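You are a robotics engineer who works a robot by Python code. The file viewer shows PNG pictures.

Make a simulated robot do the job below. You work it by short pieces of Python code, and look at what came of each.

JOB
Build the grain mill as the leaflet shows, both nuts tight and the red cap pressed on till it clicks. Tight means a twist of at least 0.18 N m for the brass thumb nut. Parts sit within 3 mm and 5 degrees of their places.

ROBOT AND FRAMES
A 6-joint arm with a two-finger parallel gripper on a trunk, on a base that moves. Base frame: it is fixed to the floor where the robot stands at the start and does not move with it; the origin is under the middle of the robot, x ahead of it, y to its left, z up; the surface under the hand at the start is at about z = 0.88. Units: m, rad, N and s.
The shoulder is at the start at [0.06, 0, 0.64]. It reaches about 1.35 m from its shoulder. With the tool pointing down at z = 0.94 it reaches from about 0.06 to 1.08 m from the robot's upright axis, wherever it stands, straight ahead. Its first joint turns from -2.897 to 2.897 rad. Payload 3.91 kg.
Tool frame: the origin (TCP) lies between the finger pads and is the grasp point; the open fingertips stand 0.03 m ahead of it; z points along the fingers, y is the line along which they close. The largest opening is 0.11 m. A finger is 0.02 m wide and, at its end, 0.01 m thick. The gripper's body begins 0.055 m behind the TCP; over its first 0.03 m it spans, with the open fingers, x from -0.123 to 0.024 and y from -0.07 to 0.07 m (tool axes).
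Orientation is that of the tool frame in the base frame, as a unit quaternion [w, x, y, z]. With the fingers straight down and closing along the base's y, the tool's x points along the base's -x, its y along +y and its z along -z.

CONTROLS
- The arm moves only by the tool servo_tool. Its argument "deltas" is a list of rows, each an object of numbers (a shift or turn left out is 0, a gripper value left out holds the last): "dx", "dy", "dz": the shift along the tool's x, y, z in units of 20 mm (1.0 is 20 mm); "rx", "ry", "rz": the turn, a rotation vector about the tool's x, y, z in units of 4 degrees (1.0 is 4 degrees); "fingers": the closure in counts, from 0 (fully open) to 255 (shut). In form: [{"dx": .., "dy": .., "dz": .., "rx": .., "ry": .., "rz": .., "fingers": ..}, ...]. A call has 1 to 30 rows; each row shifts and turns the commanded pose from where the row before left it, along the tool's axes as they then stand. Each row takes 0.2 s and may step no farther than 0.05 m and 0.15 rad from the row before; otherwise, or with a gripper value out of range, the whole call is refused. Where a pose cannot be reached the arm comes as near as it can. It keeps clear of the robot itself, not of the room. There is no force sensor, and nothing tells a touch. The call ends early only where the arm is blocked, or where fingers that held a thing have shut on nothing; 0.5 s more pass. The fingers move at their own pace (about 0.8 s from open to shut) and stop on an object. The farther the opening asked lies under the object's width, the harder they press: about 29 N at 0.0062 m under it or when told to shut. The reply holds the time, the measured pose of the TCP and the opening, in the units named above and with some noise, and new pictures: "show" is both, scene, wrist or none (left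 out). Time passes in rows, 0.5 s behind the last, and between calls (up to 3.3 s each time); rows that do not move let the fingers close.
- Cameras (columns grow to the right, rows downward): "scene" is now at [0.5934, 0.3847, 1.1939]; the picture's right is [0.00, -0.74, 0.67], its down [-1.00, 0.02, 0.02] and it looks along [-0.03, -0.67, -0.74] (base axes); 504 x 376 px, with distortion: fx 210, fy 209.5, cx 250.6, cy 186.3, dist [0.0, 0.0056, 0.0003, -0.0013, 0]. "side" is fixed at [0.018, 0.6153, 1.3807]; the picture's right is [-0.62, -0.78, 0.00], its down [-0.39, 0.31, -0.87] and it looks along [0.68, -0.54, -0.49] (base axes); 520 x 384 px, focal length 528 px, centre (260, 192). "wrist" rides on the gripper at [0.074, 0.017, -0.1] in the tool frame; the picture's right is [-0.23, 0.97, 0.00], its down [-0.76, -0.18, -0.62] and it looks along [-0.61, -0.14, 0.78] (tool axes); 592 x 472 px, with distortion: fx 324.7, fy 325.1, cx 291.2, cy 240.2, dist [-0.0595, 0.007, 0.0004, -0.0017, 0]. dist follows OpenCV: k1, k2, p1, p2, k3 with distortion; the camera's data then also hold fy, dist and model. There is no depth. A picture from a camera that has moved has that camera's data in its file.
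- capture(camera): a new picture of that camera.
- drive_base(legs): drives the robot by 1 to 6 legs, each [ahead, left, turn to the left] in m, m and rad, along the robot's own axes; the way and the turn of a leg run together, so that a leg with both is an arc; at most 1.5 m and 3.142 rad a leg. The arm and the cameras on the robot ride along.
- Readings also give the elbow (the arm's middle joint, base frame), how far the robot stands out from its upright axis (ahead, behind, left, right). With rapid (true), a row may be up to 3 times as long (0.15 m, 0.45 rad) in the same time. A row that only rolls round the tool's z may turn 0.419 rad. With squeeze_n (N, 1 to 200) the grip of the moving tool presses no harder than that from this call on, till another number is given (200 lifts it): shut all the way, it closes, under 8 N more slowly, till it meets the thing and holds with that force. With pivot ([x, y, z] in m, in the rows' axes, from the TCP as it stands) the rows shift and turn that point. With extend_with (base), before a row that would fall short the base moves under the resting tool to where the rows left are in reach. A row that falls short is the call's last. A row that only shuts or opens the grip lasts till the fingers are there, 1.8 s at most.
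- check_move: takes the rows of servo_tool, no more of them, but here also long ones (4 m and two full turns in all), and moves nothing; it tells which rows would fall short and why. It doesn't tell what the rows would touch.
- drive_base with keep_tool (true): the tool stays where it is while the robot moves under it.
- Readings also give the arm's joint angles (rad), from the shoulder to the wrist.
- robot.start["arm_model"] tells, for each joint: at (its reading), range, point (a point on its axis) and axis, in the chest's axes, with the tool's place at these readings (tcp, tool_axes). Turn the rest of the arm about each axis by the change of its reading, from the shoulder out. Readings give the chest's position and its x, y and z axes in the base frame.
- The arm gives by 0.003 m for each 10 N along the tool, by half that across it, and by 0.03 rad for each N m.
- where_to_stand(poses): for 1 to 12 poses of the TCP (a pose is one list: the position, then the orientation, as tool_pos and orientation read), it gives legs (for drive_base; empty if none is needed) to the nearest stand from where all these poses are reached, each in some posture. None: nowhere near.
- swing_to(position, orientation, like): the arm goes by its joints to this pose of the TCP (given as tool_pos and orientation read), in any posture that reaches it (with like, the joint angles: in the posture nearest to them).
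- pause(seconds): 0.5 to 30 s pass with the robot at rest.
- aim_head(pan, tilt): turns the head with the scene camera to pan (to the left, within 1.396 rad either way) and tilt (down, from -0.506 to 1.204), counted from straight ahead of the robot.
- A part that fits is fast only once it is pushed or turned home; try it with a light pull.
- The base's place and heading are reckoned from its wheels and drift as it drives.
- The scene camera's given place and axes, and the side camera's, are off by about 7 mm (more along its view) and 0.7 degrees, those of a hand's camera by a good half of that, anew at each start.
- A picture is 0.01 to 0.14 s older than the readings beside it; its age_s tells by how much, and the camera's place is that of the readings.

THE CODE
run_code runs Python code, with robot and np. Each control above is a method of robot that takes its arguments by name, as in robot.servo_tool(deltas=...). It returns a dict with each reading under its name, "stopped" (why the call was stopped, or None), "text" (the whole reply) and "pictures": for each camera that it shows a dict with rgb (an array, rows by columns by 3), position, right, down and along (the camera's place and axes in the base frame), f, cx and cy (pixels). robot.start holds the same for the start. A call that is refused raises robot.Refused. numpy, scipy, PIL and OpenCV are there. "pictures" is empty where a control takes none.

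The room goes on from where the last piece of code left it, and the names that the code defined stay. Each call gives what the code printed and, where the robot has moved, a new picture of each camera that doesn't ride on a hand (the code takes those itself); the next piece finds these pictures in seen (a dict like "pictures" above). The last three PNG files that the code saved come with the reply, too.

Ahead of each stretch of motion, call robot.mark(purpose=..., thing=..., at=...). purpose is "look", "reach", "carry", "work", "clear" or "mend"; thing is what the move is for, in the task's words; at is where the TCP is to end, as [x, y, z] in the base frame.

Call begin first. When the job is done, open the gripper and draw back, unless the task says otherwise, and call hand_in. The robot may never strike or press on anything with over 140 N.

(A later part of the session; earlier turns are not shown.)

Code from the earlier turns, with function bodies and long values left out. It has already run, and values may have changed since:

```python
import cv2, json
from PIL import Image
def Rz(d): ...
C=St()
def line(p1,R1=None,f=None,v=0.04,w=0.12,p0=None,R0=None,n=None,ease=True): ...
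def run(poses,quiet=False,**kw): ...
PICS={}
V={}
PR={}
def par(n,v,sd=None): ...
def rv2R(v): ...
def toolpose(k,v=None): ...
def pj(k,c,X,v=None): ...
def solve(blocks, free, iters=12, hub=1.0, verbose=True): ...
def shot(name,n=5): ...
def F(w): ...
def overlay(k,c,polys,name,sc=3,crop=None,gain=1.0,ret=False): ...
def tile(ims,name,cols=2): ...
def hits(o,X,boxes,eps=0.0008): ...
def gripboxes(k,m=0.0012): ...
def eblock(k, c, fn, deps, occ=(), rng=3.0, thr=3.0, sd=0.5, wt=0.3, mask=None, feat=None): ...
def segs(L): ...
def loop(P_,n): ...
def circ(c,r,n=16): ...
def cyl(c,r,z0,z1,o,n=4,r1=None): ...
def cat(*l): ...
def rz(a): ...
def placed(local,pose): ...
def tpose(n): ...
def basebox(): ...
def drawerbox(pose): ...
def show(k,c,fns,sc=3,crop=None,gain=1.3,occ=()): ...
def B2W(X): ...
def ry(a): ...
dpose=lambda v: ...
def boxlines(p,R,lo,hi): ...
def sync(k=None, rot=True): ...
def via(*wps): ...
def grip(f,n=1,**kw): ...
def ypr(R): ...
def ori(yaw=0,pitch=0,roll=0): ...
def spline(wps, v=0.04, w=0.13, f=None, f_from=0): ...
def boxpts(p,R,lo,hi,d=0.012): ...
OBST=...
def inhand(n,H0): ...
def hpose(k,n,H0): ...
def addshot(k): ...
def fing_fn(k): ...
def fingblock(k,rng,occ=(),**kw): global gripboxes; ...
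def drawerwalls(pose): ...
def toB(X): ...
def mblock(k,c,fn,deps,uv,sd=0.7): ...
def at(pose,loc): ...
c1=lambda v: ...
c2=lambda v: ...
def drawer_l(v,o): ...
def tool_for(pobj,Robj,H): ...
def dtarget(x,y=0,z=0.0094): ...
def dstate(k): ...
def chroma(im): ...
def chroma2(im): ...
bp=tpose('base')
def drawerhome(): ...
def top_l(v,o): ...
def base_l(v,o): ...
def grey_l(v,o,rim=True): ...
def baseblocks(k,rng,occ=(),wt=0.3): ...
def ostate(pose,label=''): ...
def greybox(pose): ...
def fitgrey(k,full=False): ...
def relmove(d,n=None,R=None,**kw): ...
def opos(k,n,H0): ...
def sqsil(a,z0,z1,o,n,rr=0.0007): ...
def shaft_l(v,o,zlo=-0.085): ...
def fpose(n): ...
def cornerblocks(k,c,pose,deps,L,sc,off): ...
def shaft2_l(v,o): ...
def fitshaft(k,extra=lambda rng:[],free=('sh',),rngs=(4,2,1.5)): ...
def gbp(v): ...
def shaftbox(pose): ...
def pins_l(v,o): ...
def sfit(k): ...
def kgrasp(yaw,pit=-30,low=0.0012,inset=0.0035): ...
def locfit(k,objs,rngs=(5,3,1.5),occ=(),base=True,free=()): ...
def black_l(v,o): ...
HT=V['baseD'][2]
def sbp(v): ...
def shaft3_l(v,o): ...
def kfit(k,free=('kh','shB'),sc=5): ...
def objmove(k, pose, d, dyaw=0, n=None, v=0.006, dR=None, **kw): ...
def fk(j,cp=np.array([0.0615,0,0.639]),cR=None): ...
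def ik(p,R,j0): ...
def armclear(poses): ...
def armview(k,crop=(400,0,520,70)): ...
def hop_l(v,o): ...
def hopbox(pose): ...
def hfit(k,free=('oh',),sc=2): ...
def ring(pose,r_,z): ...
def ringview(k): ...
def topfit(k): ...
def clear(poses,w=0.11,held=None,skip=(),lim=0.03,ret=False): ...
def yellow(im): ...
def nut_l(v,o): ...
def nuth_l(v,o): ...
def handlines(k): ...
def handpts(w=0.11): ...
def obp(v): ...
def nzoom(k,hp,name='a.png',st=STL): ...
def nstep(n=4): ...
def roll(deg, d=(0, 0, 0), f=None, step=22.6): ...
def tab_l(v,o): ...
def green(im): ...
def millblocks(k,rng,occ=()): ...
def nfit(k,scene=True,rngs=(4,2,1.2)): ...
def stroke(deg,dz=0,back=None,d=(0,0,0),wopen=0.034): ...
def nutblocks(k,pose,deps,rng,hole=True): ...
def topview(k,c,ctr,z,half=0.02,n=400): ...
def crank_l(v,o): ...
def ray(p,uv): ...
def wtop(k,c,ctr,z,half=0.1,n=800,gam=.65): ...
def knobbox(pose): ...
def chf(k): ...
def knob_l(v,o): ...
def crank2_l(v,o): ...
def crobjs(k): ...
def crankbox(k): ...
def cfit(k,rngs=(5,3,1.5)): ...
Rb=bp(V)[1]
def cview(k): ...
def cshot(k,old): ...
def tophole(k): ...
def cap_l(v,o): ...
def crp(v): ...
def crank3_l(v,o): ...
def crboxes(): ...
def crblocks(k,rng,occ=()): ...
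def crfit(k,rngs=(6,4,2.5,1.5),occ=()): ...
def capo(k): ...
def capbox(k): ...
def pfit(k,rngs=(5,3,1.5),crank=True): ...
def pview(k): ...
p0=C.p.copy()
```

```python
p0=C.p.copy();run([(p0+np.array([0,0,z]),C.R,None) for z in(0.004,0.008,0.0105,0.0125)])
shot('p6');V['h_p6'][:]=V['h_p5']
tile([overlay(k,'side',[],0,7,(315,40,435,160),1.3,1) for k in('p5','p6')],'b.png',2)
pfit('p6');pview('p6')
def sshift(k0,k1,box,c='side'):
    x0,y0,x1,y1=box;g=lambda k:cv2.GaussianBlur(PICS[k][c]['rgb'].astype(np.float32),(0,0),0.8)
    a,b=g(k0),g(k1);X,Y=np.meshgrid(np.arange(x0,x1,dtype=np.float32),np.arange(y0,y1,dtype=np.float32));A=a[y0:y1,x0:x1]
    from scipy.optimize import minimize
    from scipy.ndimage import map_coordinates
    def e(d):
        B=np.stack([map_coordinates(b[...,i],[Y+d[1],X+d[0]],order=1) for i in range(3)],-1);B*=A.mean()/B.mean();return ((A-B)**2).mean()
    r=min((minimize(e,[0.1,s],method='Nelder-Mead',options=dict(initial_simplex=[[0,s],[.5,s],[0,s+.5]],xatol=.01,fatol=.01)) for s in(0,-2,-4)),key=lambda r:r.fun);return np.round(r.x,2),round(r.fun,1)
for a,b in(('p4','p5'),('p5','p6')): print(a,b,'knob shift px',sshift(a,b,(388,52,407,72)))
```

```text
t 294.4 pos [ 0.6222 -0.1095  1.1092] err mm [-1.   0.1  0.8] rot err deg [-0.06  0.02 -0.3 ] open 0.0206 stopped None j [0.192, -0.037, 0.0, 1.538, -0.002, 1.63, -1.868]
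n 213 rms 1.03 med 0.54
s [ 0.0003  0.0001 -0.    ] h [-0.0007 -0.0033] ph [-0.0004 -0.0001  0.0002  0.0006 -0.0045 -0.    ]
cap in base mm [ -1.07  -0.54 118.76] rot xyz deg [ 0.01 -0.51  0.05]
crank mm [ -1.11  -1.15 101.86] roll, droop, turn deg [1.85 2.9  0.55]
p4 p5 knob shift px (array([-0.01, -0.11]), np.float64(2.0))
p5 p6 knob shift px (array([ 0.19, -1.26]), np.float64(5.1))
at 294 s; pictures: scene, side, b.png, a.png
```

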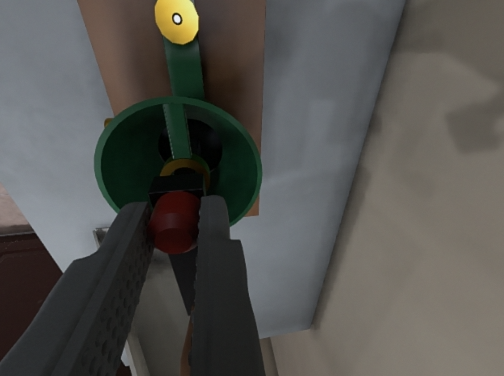

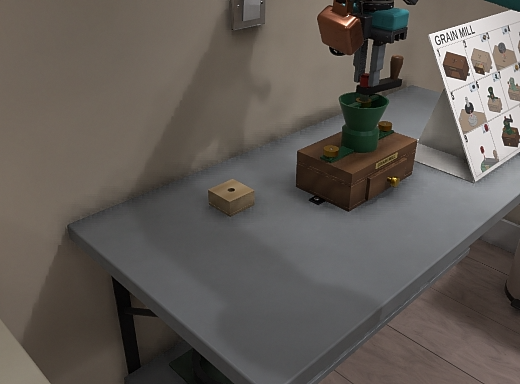

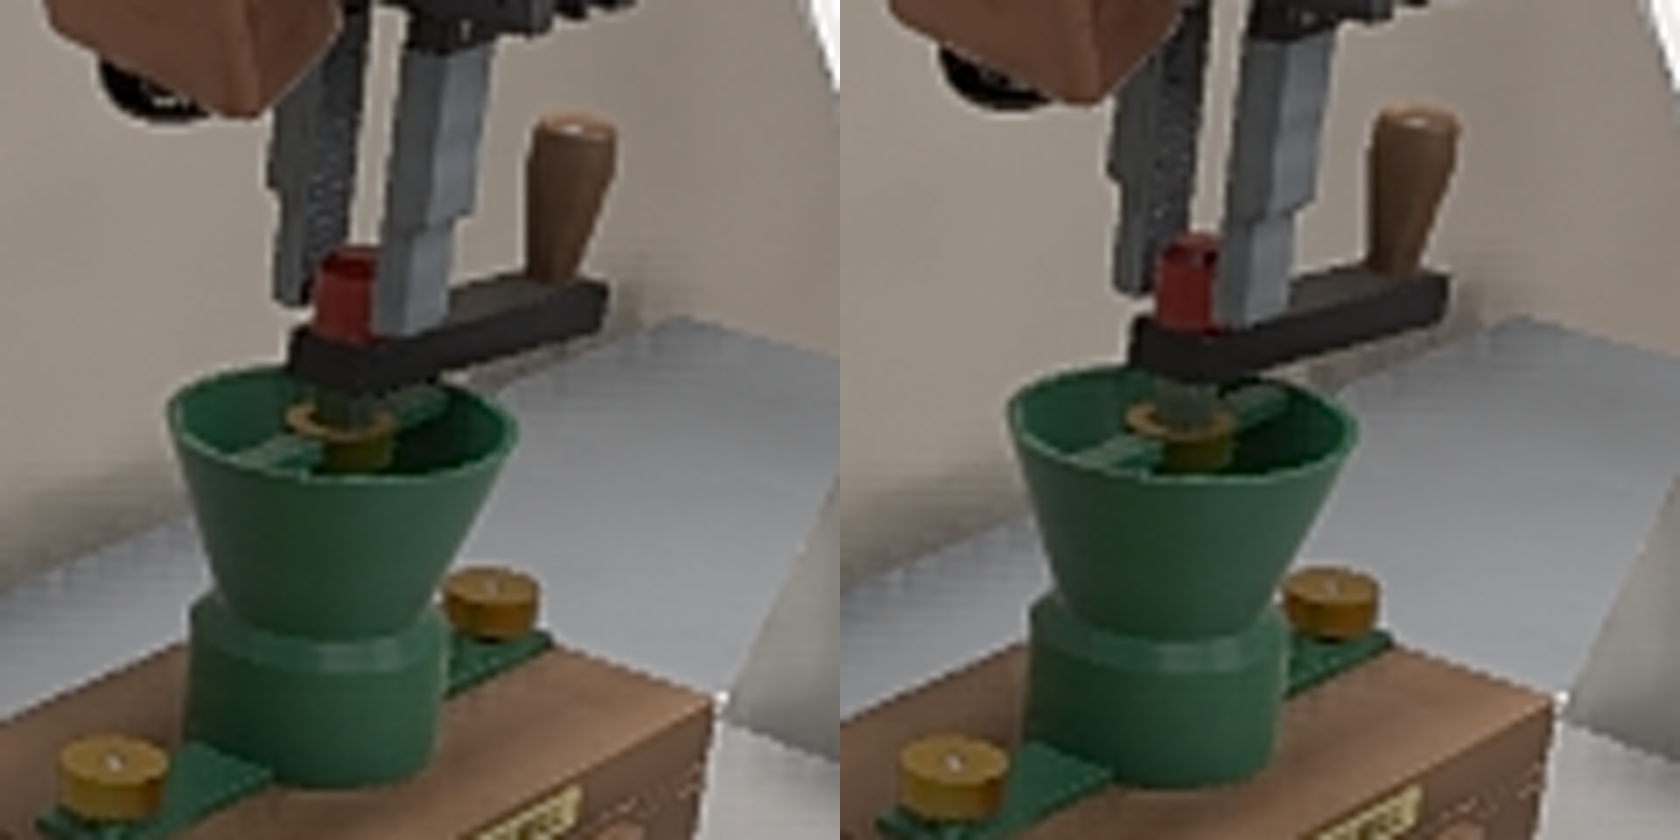

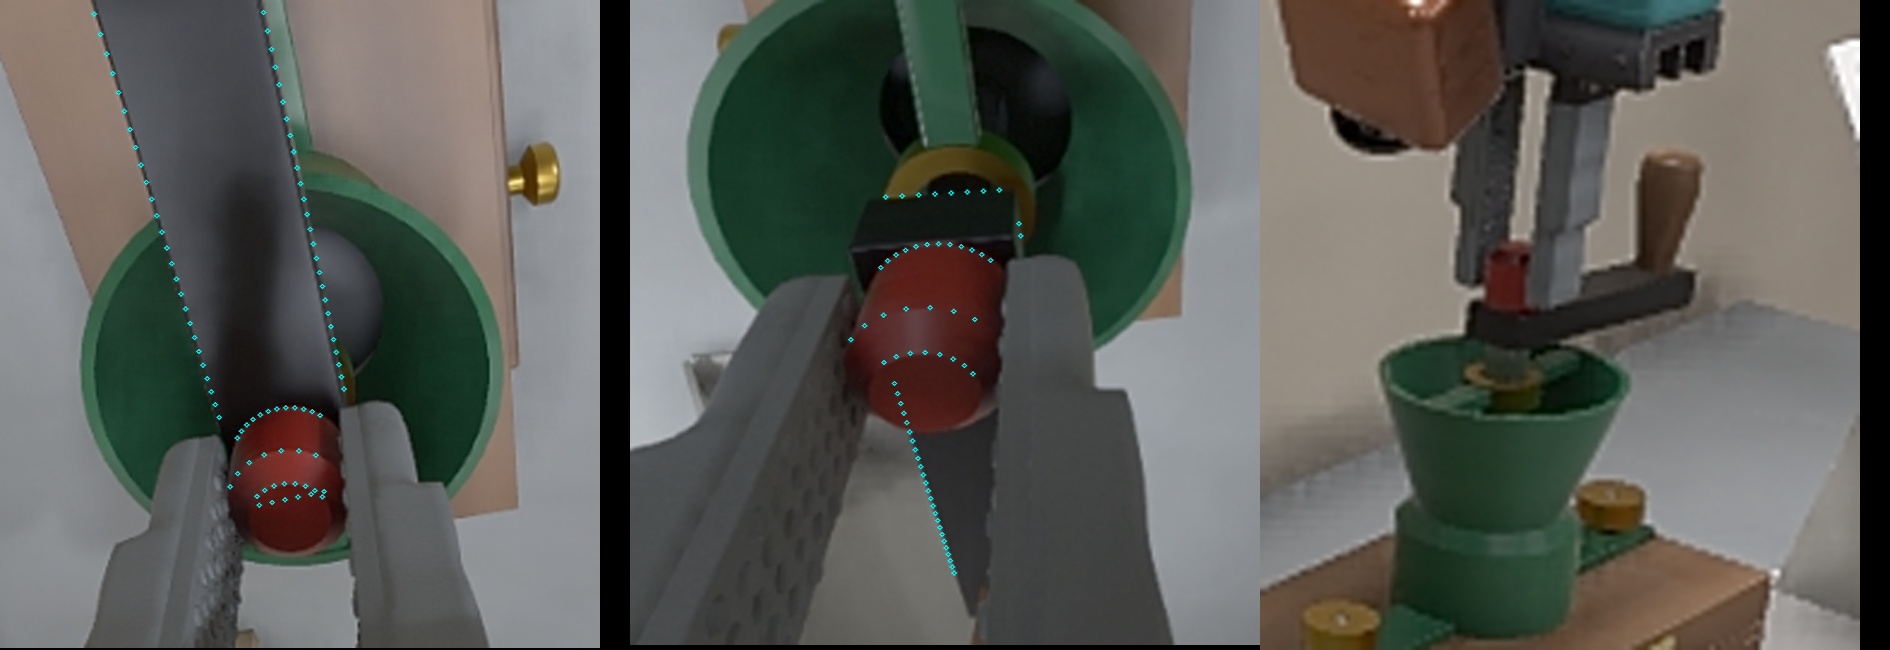

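```python
print('far end c7->c8',sshift('c7','c8',(398,73,406,88)),'near end',sshift('c7','c8',(353,85,362,93)))
print('far end c8->p2',sshift('c8','p2',(398,77,406,92)),'p2->p4',sshift('p2','p4',(398,77,406,92)))
pp,RR=bp(V);P=lambda x,y,z:pj('c8','side',B2W(np.array([[x,y,HT+z]])))[0]
print('px per mm at far end',P(-.012,-.104,.109)-P(-.012,-.104,.110),'near',P(.012,.012,.109)-P(.012,.012,.110))
tile([overlay(k,'side',[],0,16,(385,68,415,98),1.5,1) for k in('c7','c8','p2','p5')]+[overlay(k,'side',[],0,16,(350,75,380,105),1.5,1) for k in('c7','c8','p2','p5')],'a.png',4)
tile([overlay(k,'wrist',[],0,6,(180,25,330,195),1.4,1) for k in('c7','c8')],'b.png',2)
```

```text
far end c7->c8 (array([-0.47,  3.73]), np.float64(67.7)) near end (array([ 0.18, -0.35]), np.float64(19.1))
far end c8->p2 (array([-0.01,  0.  ]), np.float64(0.8)) p2->p4 (array([-0.03, -0.05]), np.float64(0.3))
px per mm at far end [-0.07    0.5053] near [-0.0497  0.5287]
at 294 s; pictures: a.png, b.png
```

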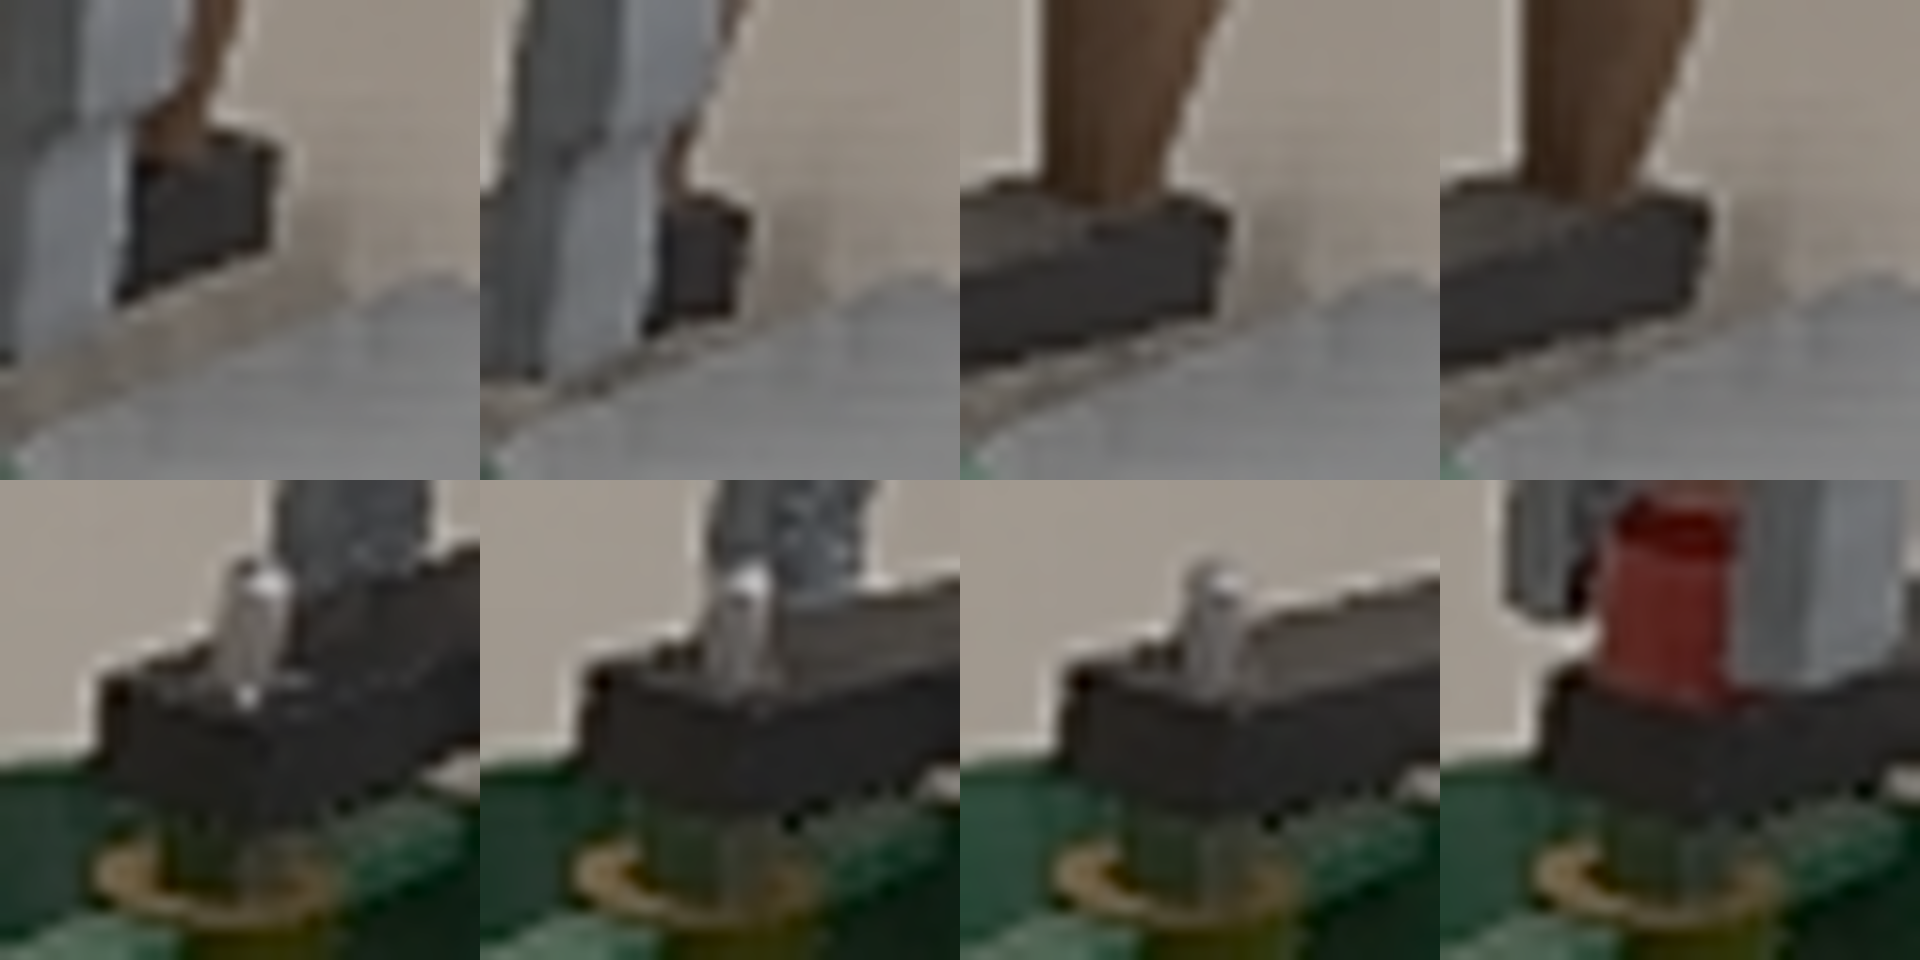

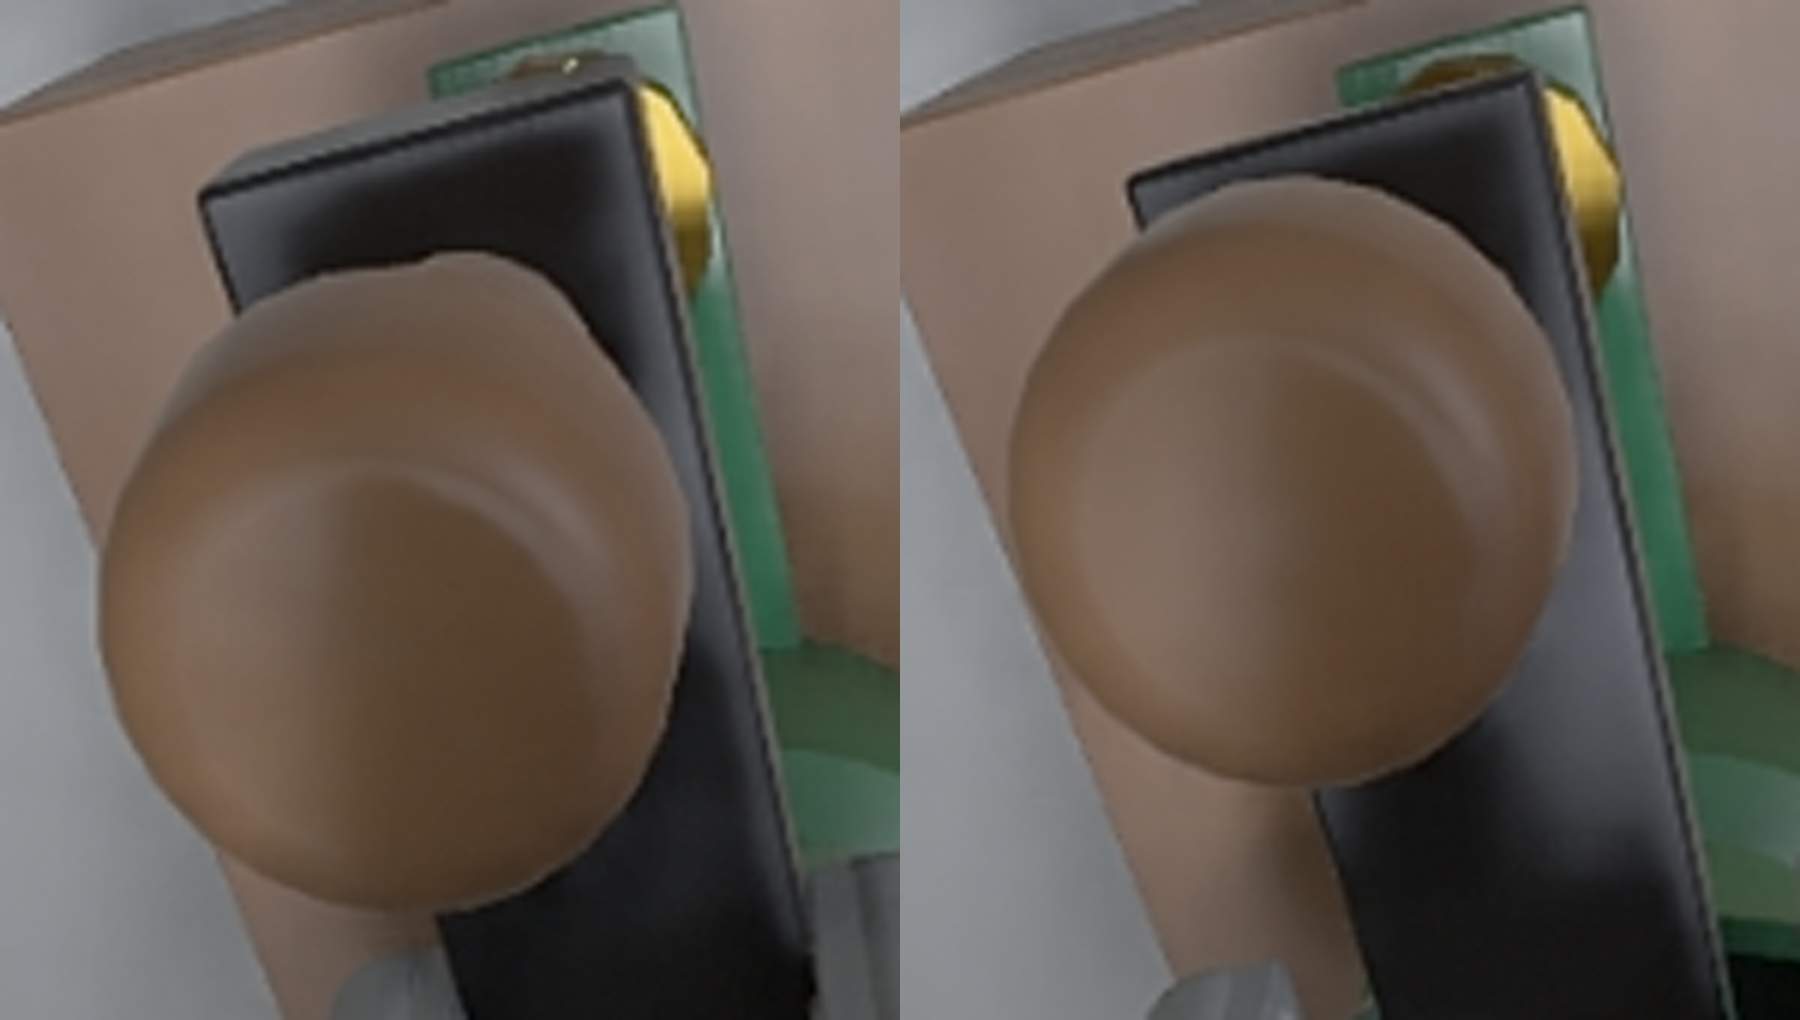

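```python
p0=C.p.copy();run([(p0+Rb@np.array([0.0004,0.0003,z]),C.R,None) for z in(-0.002,-0.005,-0.009,-0.013,-0.016,-0.0185)])
shot('p7');V['h_p7'][:]=V['h_p6']
V['crB'][:]=[-0.001,-0.0002,0.1025,0.005,0.078,0.008];pfit('p7',(3,1.5));pview('p7')
print('knob shift px',sshift('p5','p7',(388,52,407,72)),'cap in wrist',sshift('p5','p7',(275,180,305,225),'wrist'),'crank end in scene',sshift('p5','p7',(147,186,160,197),'scene'),sshift('p5','p6',(147,186,160,197),'scene'))
```

```text
t 296.0 pos [ 0.6223 -0.1091  1.1036] err mm [-1.3  0.1 13.7] rot err deg [-0.05 -0.14 -0.3 ] open 0.0207 stopped None j [0.19, -0.035, 0.0, 1.55, -0.003, 1.616, -1.866]
n 198 rms 1.13 med 0.51
s [-0.0002 -0.0001 -0.    ] h [-0.001  -0.0039] ph [-0.0009 -0.0003 -0.0021  0.018  -0.0058 -0.    ]
cap in base mm [ -0.34   0.27 114.93] rot xyz deg [-0.01 -1.66  0.04]
crank mm [ -0.81   0.36 101.52] roll, droop, turn deg [1.99 4.07 0.76]
knob shift px (array([-0.24, -0.69]), np.float64(5.2)) cap in wrist (array([0.15, 4.69]), np.float64(2.9)) crank end in scene (array([-2.21,  4.07]), np.float64(1.1)) (array([ 0.19, -0.  ]), np.float64(0.3))
at 296 s; pictures: scene, side, a.png
```

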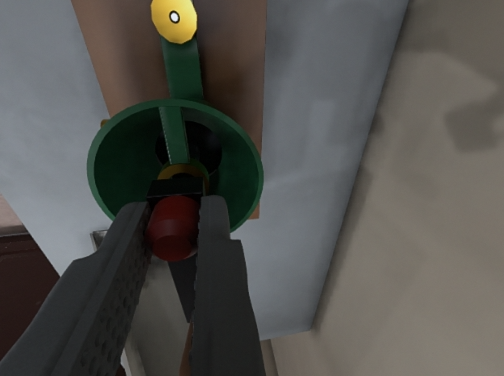

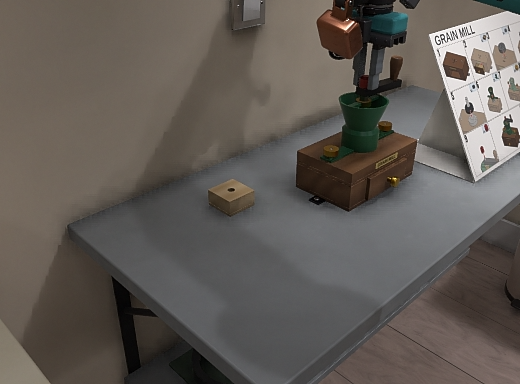

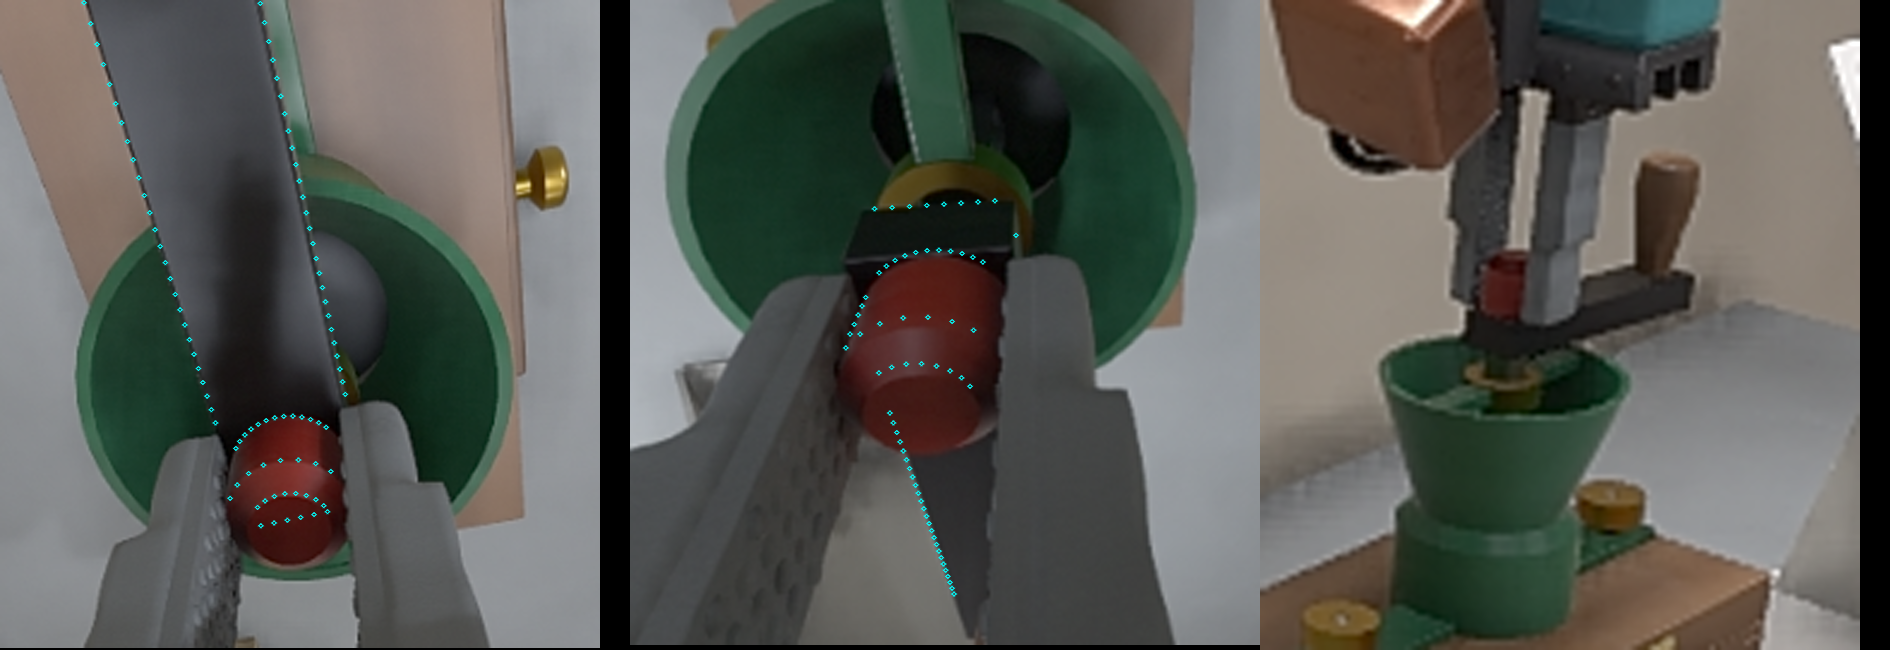

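```python
V['ph'][:]=[-0.0004,-0.0001,-0.0033,0,-0.004,0];PR['ph']=(V['ph'].copy(),np.array([.002,.001,.002,.02,.02,1e-5]));V['h_p7'][:]=V['h_p6'];pfit('p7',(3,1.5))
robot.mark(purpose='clear',thing='red cap',at=[0.555,-0.115,1.19])
p0=C.p.copy();run([(p0+np.array([0,0,z]),C.R,None) for z in(0.005,0.0095)]+[(p0+np.array([0,0,0.0105]),C.R,F(0.04))])
shot('p8');V['h_p8'][:]=V['h_p6'];pfit('p8',(3,1.5));pview('p8')
print('knob shift px',sshift('p5','p8',(388,52,407,72)),sshift('p2','p8',(388,52,407,72)))
```

```text
n 209 rms 0.97 med 0.47
s [-0.0001 -0.     -0.0001] h [-0.0011 -0.0033] ph [-0.0004 -0.     -0.0036 -0.0062 -0.0074 -0.    ]
cap in base mm [ -0.55  -0.16 116.31] rot xyz deg [ 0.08 -0.28  0.04]
crank mm [ -0.81   0.24 101.23] roll, droop, turn deg [2.23 3.78 0.78]
t 297.2 pos [ 0.6241 -0.1089  1.1032] err mm [0.5 0.3 2.8] rot err deg [-0.07  0.18 -0.22] open 0.0396 stopped None j [0.19, -0.035, 0.0, 1.552, -0.002, 1.616, -1.866]
n 255 rms 1.17 med 0.44
s [ 0.      0.0001 -0.0001] h [-0.001  -0.0033] ph [-0.0006  0.0002 -0.0038  0.0019 -0.0144 -0.    ]
cap in base mm [  0.9    0.23 115.17] rot xyz deg [ 0.52 -0.53  0.02]
crank mm [ -0.64  -0.44 100.66] roll, droop, turn deg [0.97 2.45 0.37]
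knob shift px (array([-0.18, -1.32]), np.float64(11.5)) (array([-0.2 , -1.46]), np.float64(13.6))
at 297 s; pictures: scene, side, a.png
```

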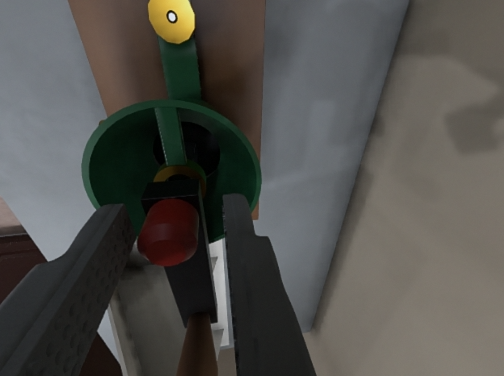

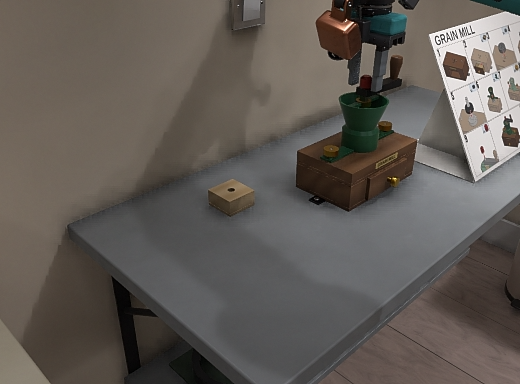

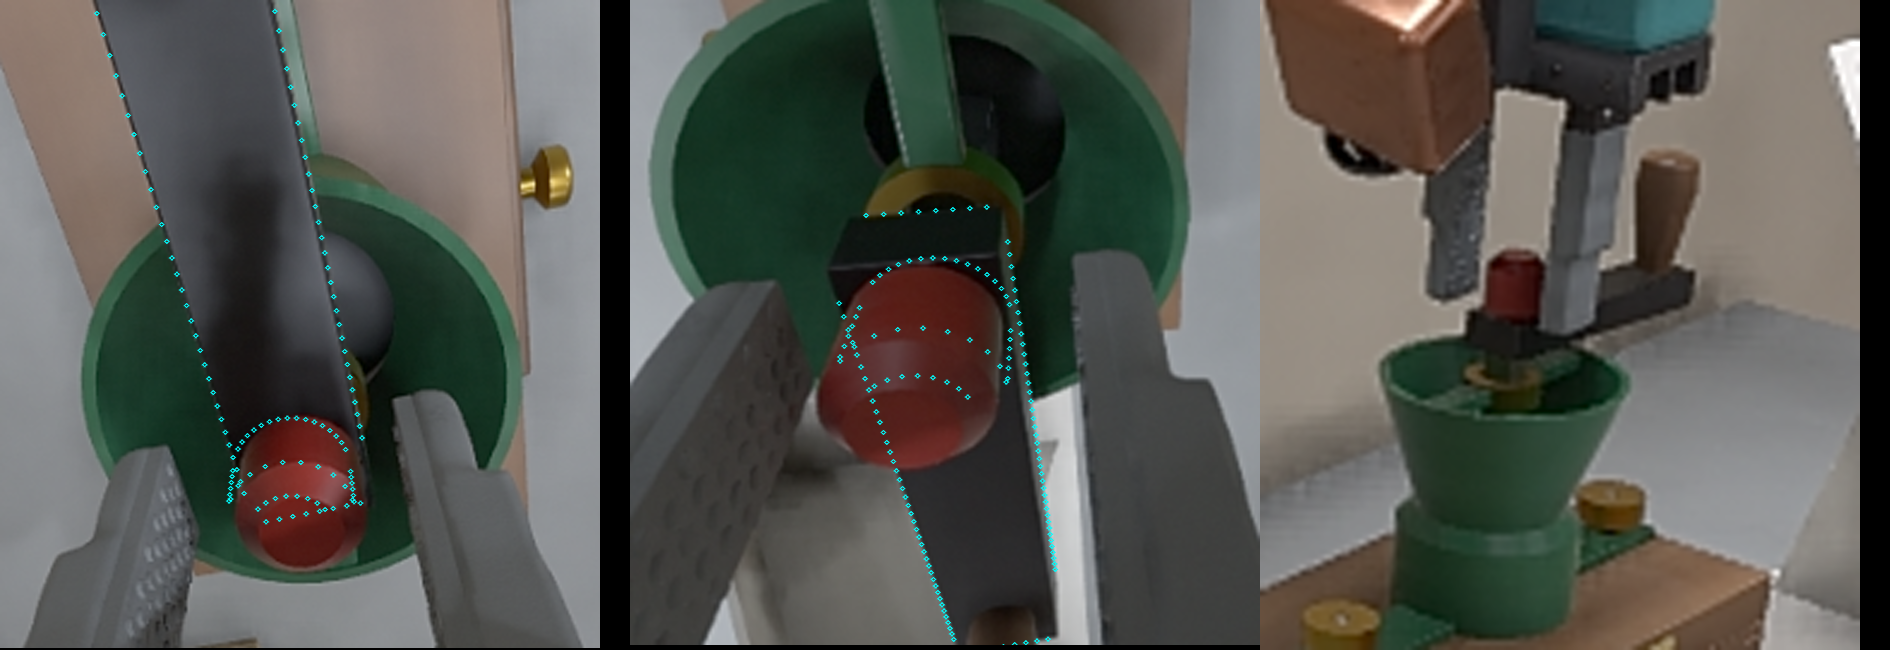

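```python
sync('p8');p=toolpose('p8')[0]
OBST['cap']=(B2W(np.array([[-0.0007,0,HT+0.116]]))[0],Rb,(-.011,-.011,0),(.011,.011,.0205))
path=spline([[p[0]-0.001,p[1],1.145,95.9],[0.60,-0.105,1.178,95.9],[0.545,-0.10,1.19,95.9]],v=0.03)
clear(path,0.04,lim=0.03);armclear(path)
run(path)
shot('z0',8);V['h_z0'][:]=V['h_p8']
print('knob shift px',sshift('p2','z0',(388,52,407,72)))
tile([overlay('z0',c,[],0,1.6,None,1.3,1) for c in('wrist','scene')],'a.png',2)
Image.fromarray(overlay('z0','side',[],0,7,(280,40,440,215),1.3,1)).save('b.png')
```

```text
7 rows; {('fing', 'shaft'): (0.0283, 0), ('fing', 'shaft2'): (0.0154, 0), ('fing', 'crank'): (0.0126, 0), ('fing', 'cap'): (0.0072, 0)}
forearm-leaflet (0.1906, 0)
t 299.1 pos [ 0.5456 -0.0983  1.1916] err mm [1.5 2.3 3.4] rot err deg [ 0.11 -0.15 -0.16] open 0.0396 stopped None j [0.202, -0.133, 0.0, 1.482, 0.007, 1.785, -1.876]
knob shift px (array([-0.31, -0.48]), np.float64(36.6))
at 299 s; pictures: scene, side, a.png, b.png
```

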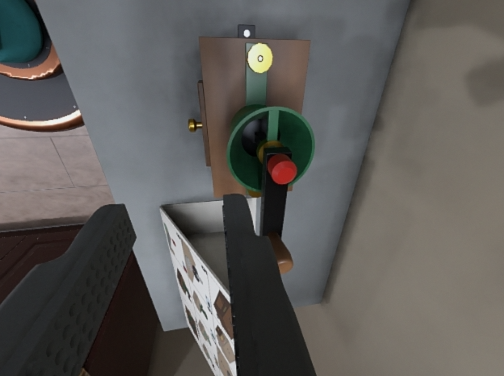

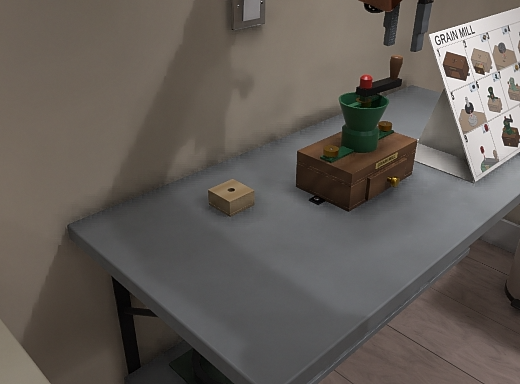

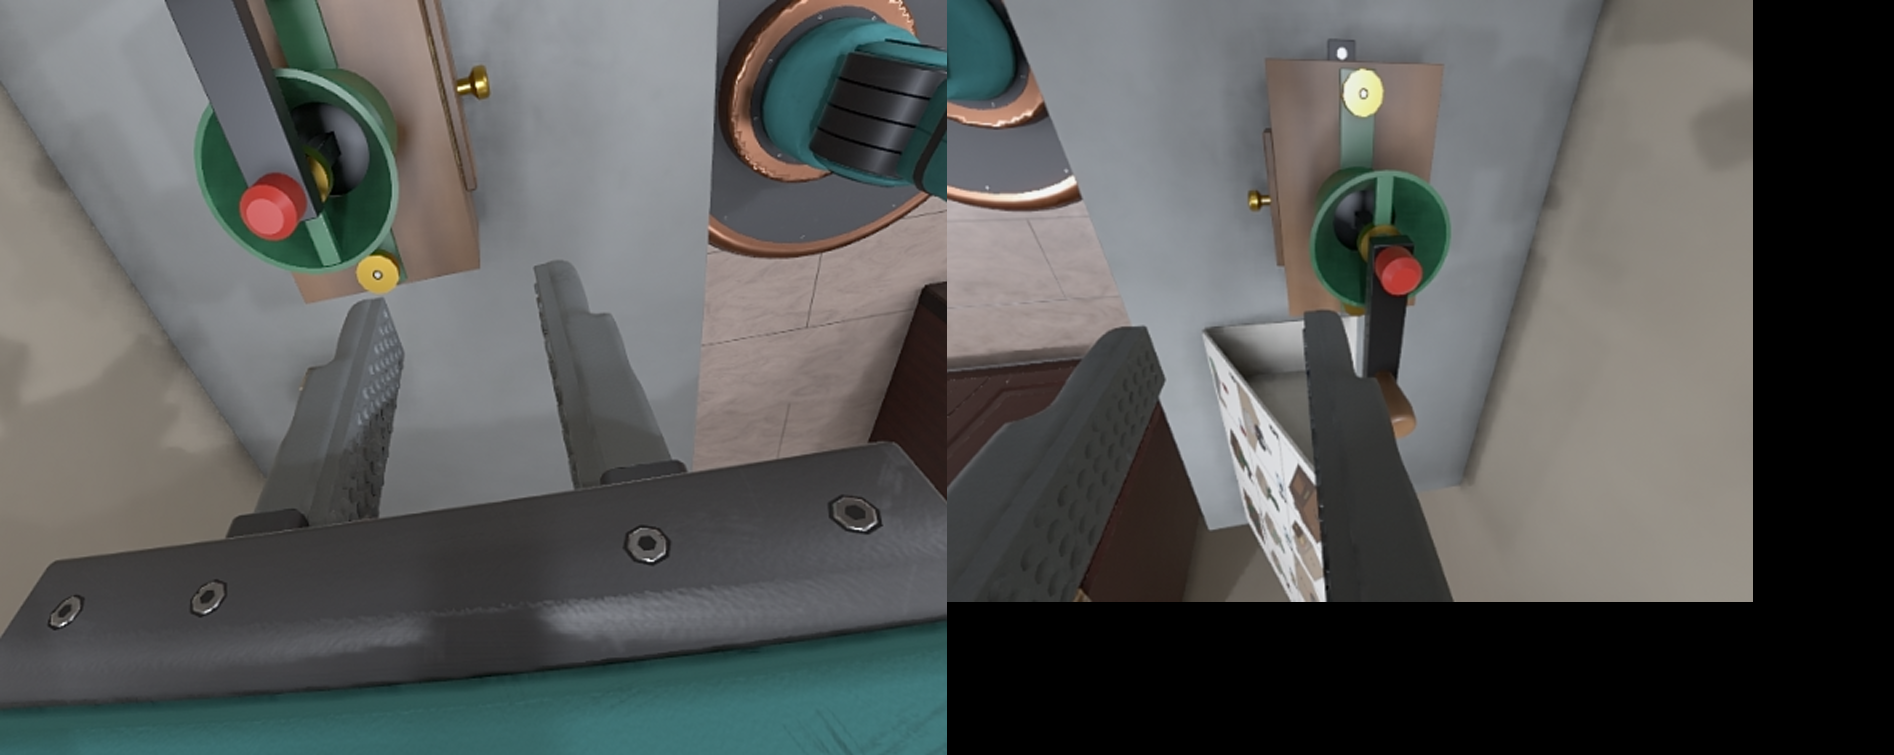

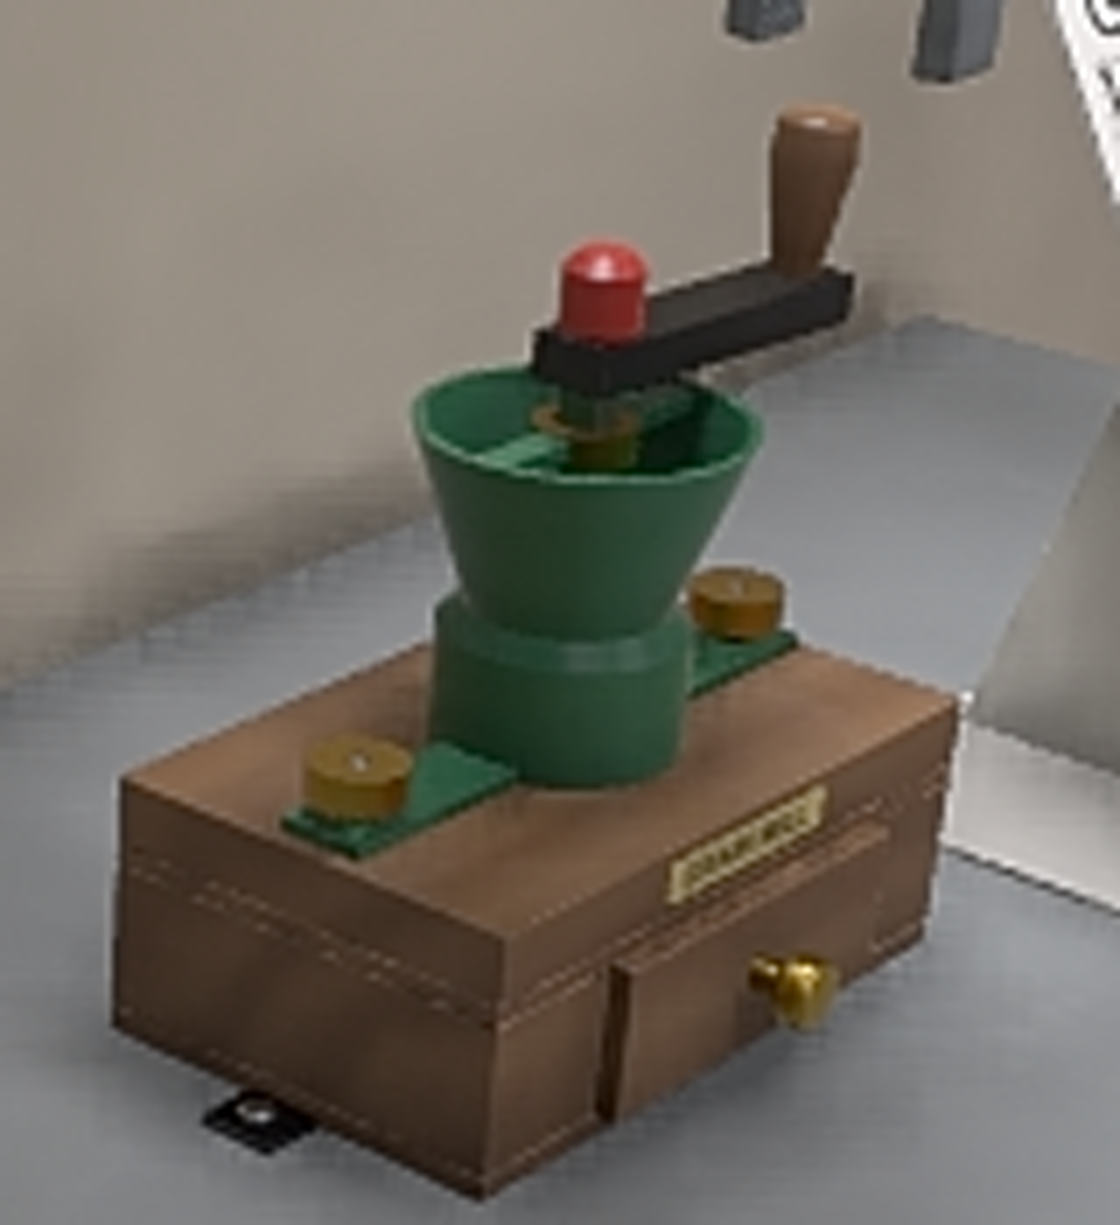

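```python
par('capB',[-0.0007,0,0.1163,0,0],[.003,.003,.003,.05,.05])
def cpb(v):
    p,R=bp(v);d=v['capB'];return p+R@(d[:3]+[0,0,v['baseD'][2]]),R@rv2R(np.r_[d[3:5],0])
cbx=lambda:[(cpb(V)[0],cpb(V)[1]@Rz(a),(-.0115,-.005,0),(.0115,.005,.0205)) for a in(0,45,90,135)]
par('crB',[-0.0007,-0.0002,0.1023,0.005,0.05,0.006],[.001,.001,.001,.05,.1,.05]);V['h_p8'][:]=V['h_p6']
for rng in(3,2,1.5):
    bl=[]
    for k in('z0','p8'):
        bl+=[eblock(k,c,placed(cap_l,cpb),['capB','s_'+k],(),rng) for c in('wrist','scene')]+crblocks(k,rng,cbx())+millblocks(k,rng,crboxes()+cbx())+[fingblock(k,rng,cbx(),wt=.15)]
    solve(bl,['capB','crB']+[a+k for a in('s_','h_','o_') for k in('z0','p8')],hub=rng/1.5,verbose=rng<2)
print('cap',np.round(V['capB'][:3]*1000,2),np.degrees(V['capB'][3:]),'crank',np.round(V['crB'][:3]*1000,2),np.round(np.degrees(V['crB'][3:]),2))
print('far end p2->p8',sshift('p2','p8',(398,75,406,90)),'p8->z0',sshift('p8','z0',(398,75,406,90)))
ims=[]
for c in('wrist','scene'):
    im=topview('z0',c,(-0.069,0.03),0.055-HT,0.04,800).copy()
    for x in(-0.0649,-0.0729):
        r_=int(400-(x+0.069)/0.04*400);cv2.line(im,(0,r_),(90,r_),(0,255,255),1);cv2.line(im,(400,r_),(430,r_),(0,255,255),1)
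    ims.append(im[200:600])
tile(ims,'a.png',1)
Image.fromarray(overlay('w3b','wrist',[],0,2.5,None,1.0,1)).rotate(180).save('b.png')
```

```text
n 644 rms 0.86 med 0.41
cap [ -0.77  -0.39 116.29] [ 0.462  -0.2162] crank [ -0.7   -0.16 101.1 ] [0.72 2.7  0.42]
far end p2->p8 (array([-0.04, -1.55]), np.float64(13.2)) p8->z0 (array([0.02, 0.  ]), np.float64(0.2))
at 299 s; pictures: a.png, b.png
```

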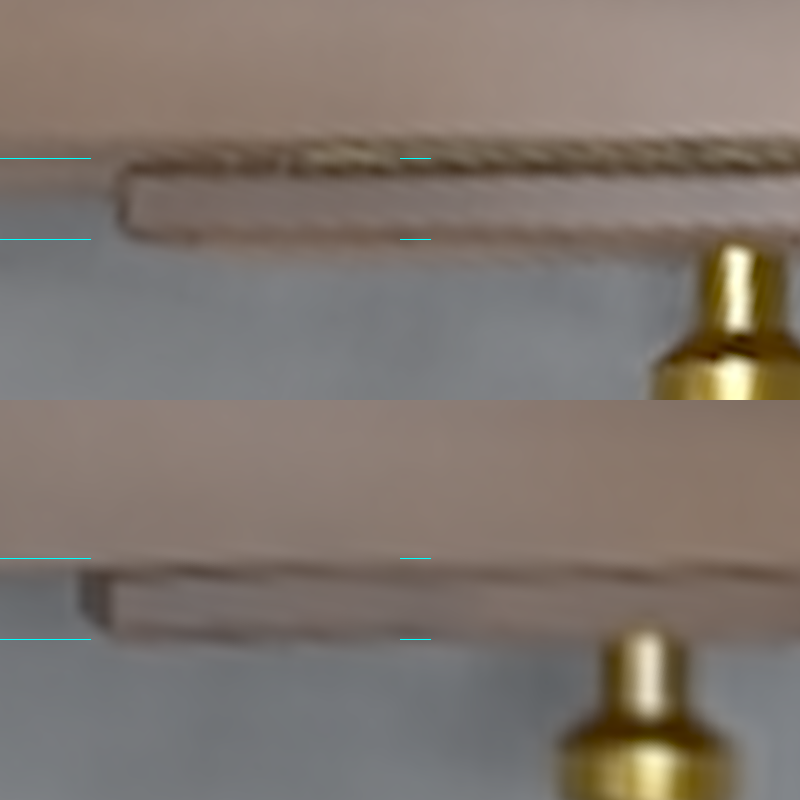

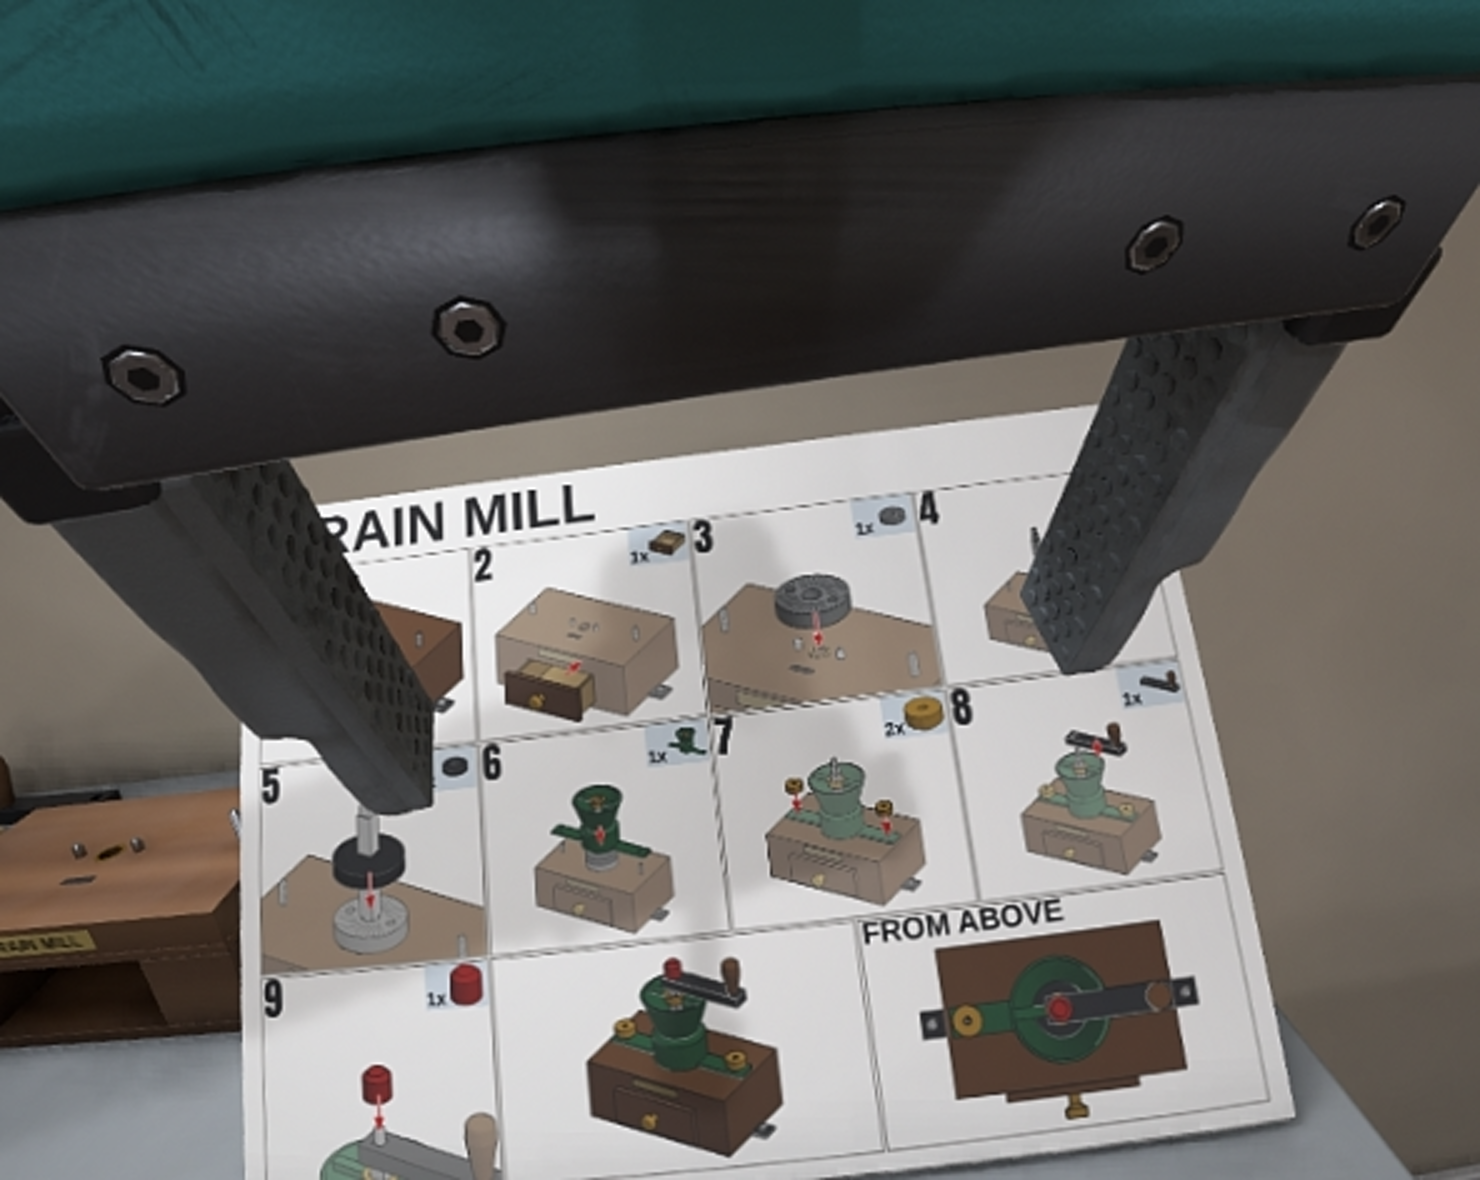

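```python
robot.mark(purpose='clear',thing='grain mill',at=[0.49,-0.095,1.21])
run(line(C.p+np.array([-0.055,0.004,0.02]),f=0,v=0.02))
shot('z1',6)
print('crank end z0->z1',sshift('z0','z1',(398,75,406,90)))
tile([overlay('z1','side',[],0,1.8,None,1.2,1),np.array(Image.fromarray(np.clip(robot.start['pictures']['side']['rgb'],0,255).astype(np.uint8)).resize((936,691),Image.BICUBIC))],'a.png',2)
```

```text
t 300.3 pos [ 0.489  -0.0949  1.2112] err mm [-0.1  1.7  3. ] rot err deg [ 0.19 -0.07 -0.16] open 0.1101 stopped None j [0.222, -0.211, 0.0, 1.517, 0.007, 1.833, -1.895]
crank end z0->z1 (array([-0.01, -0.  ]), np.float64(0.1))
at 300 s; pictures: scene, side, a.png
```

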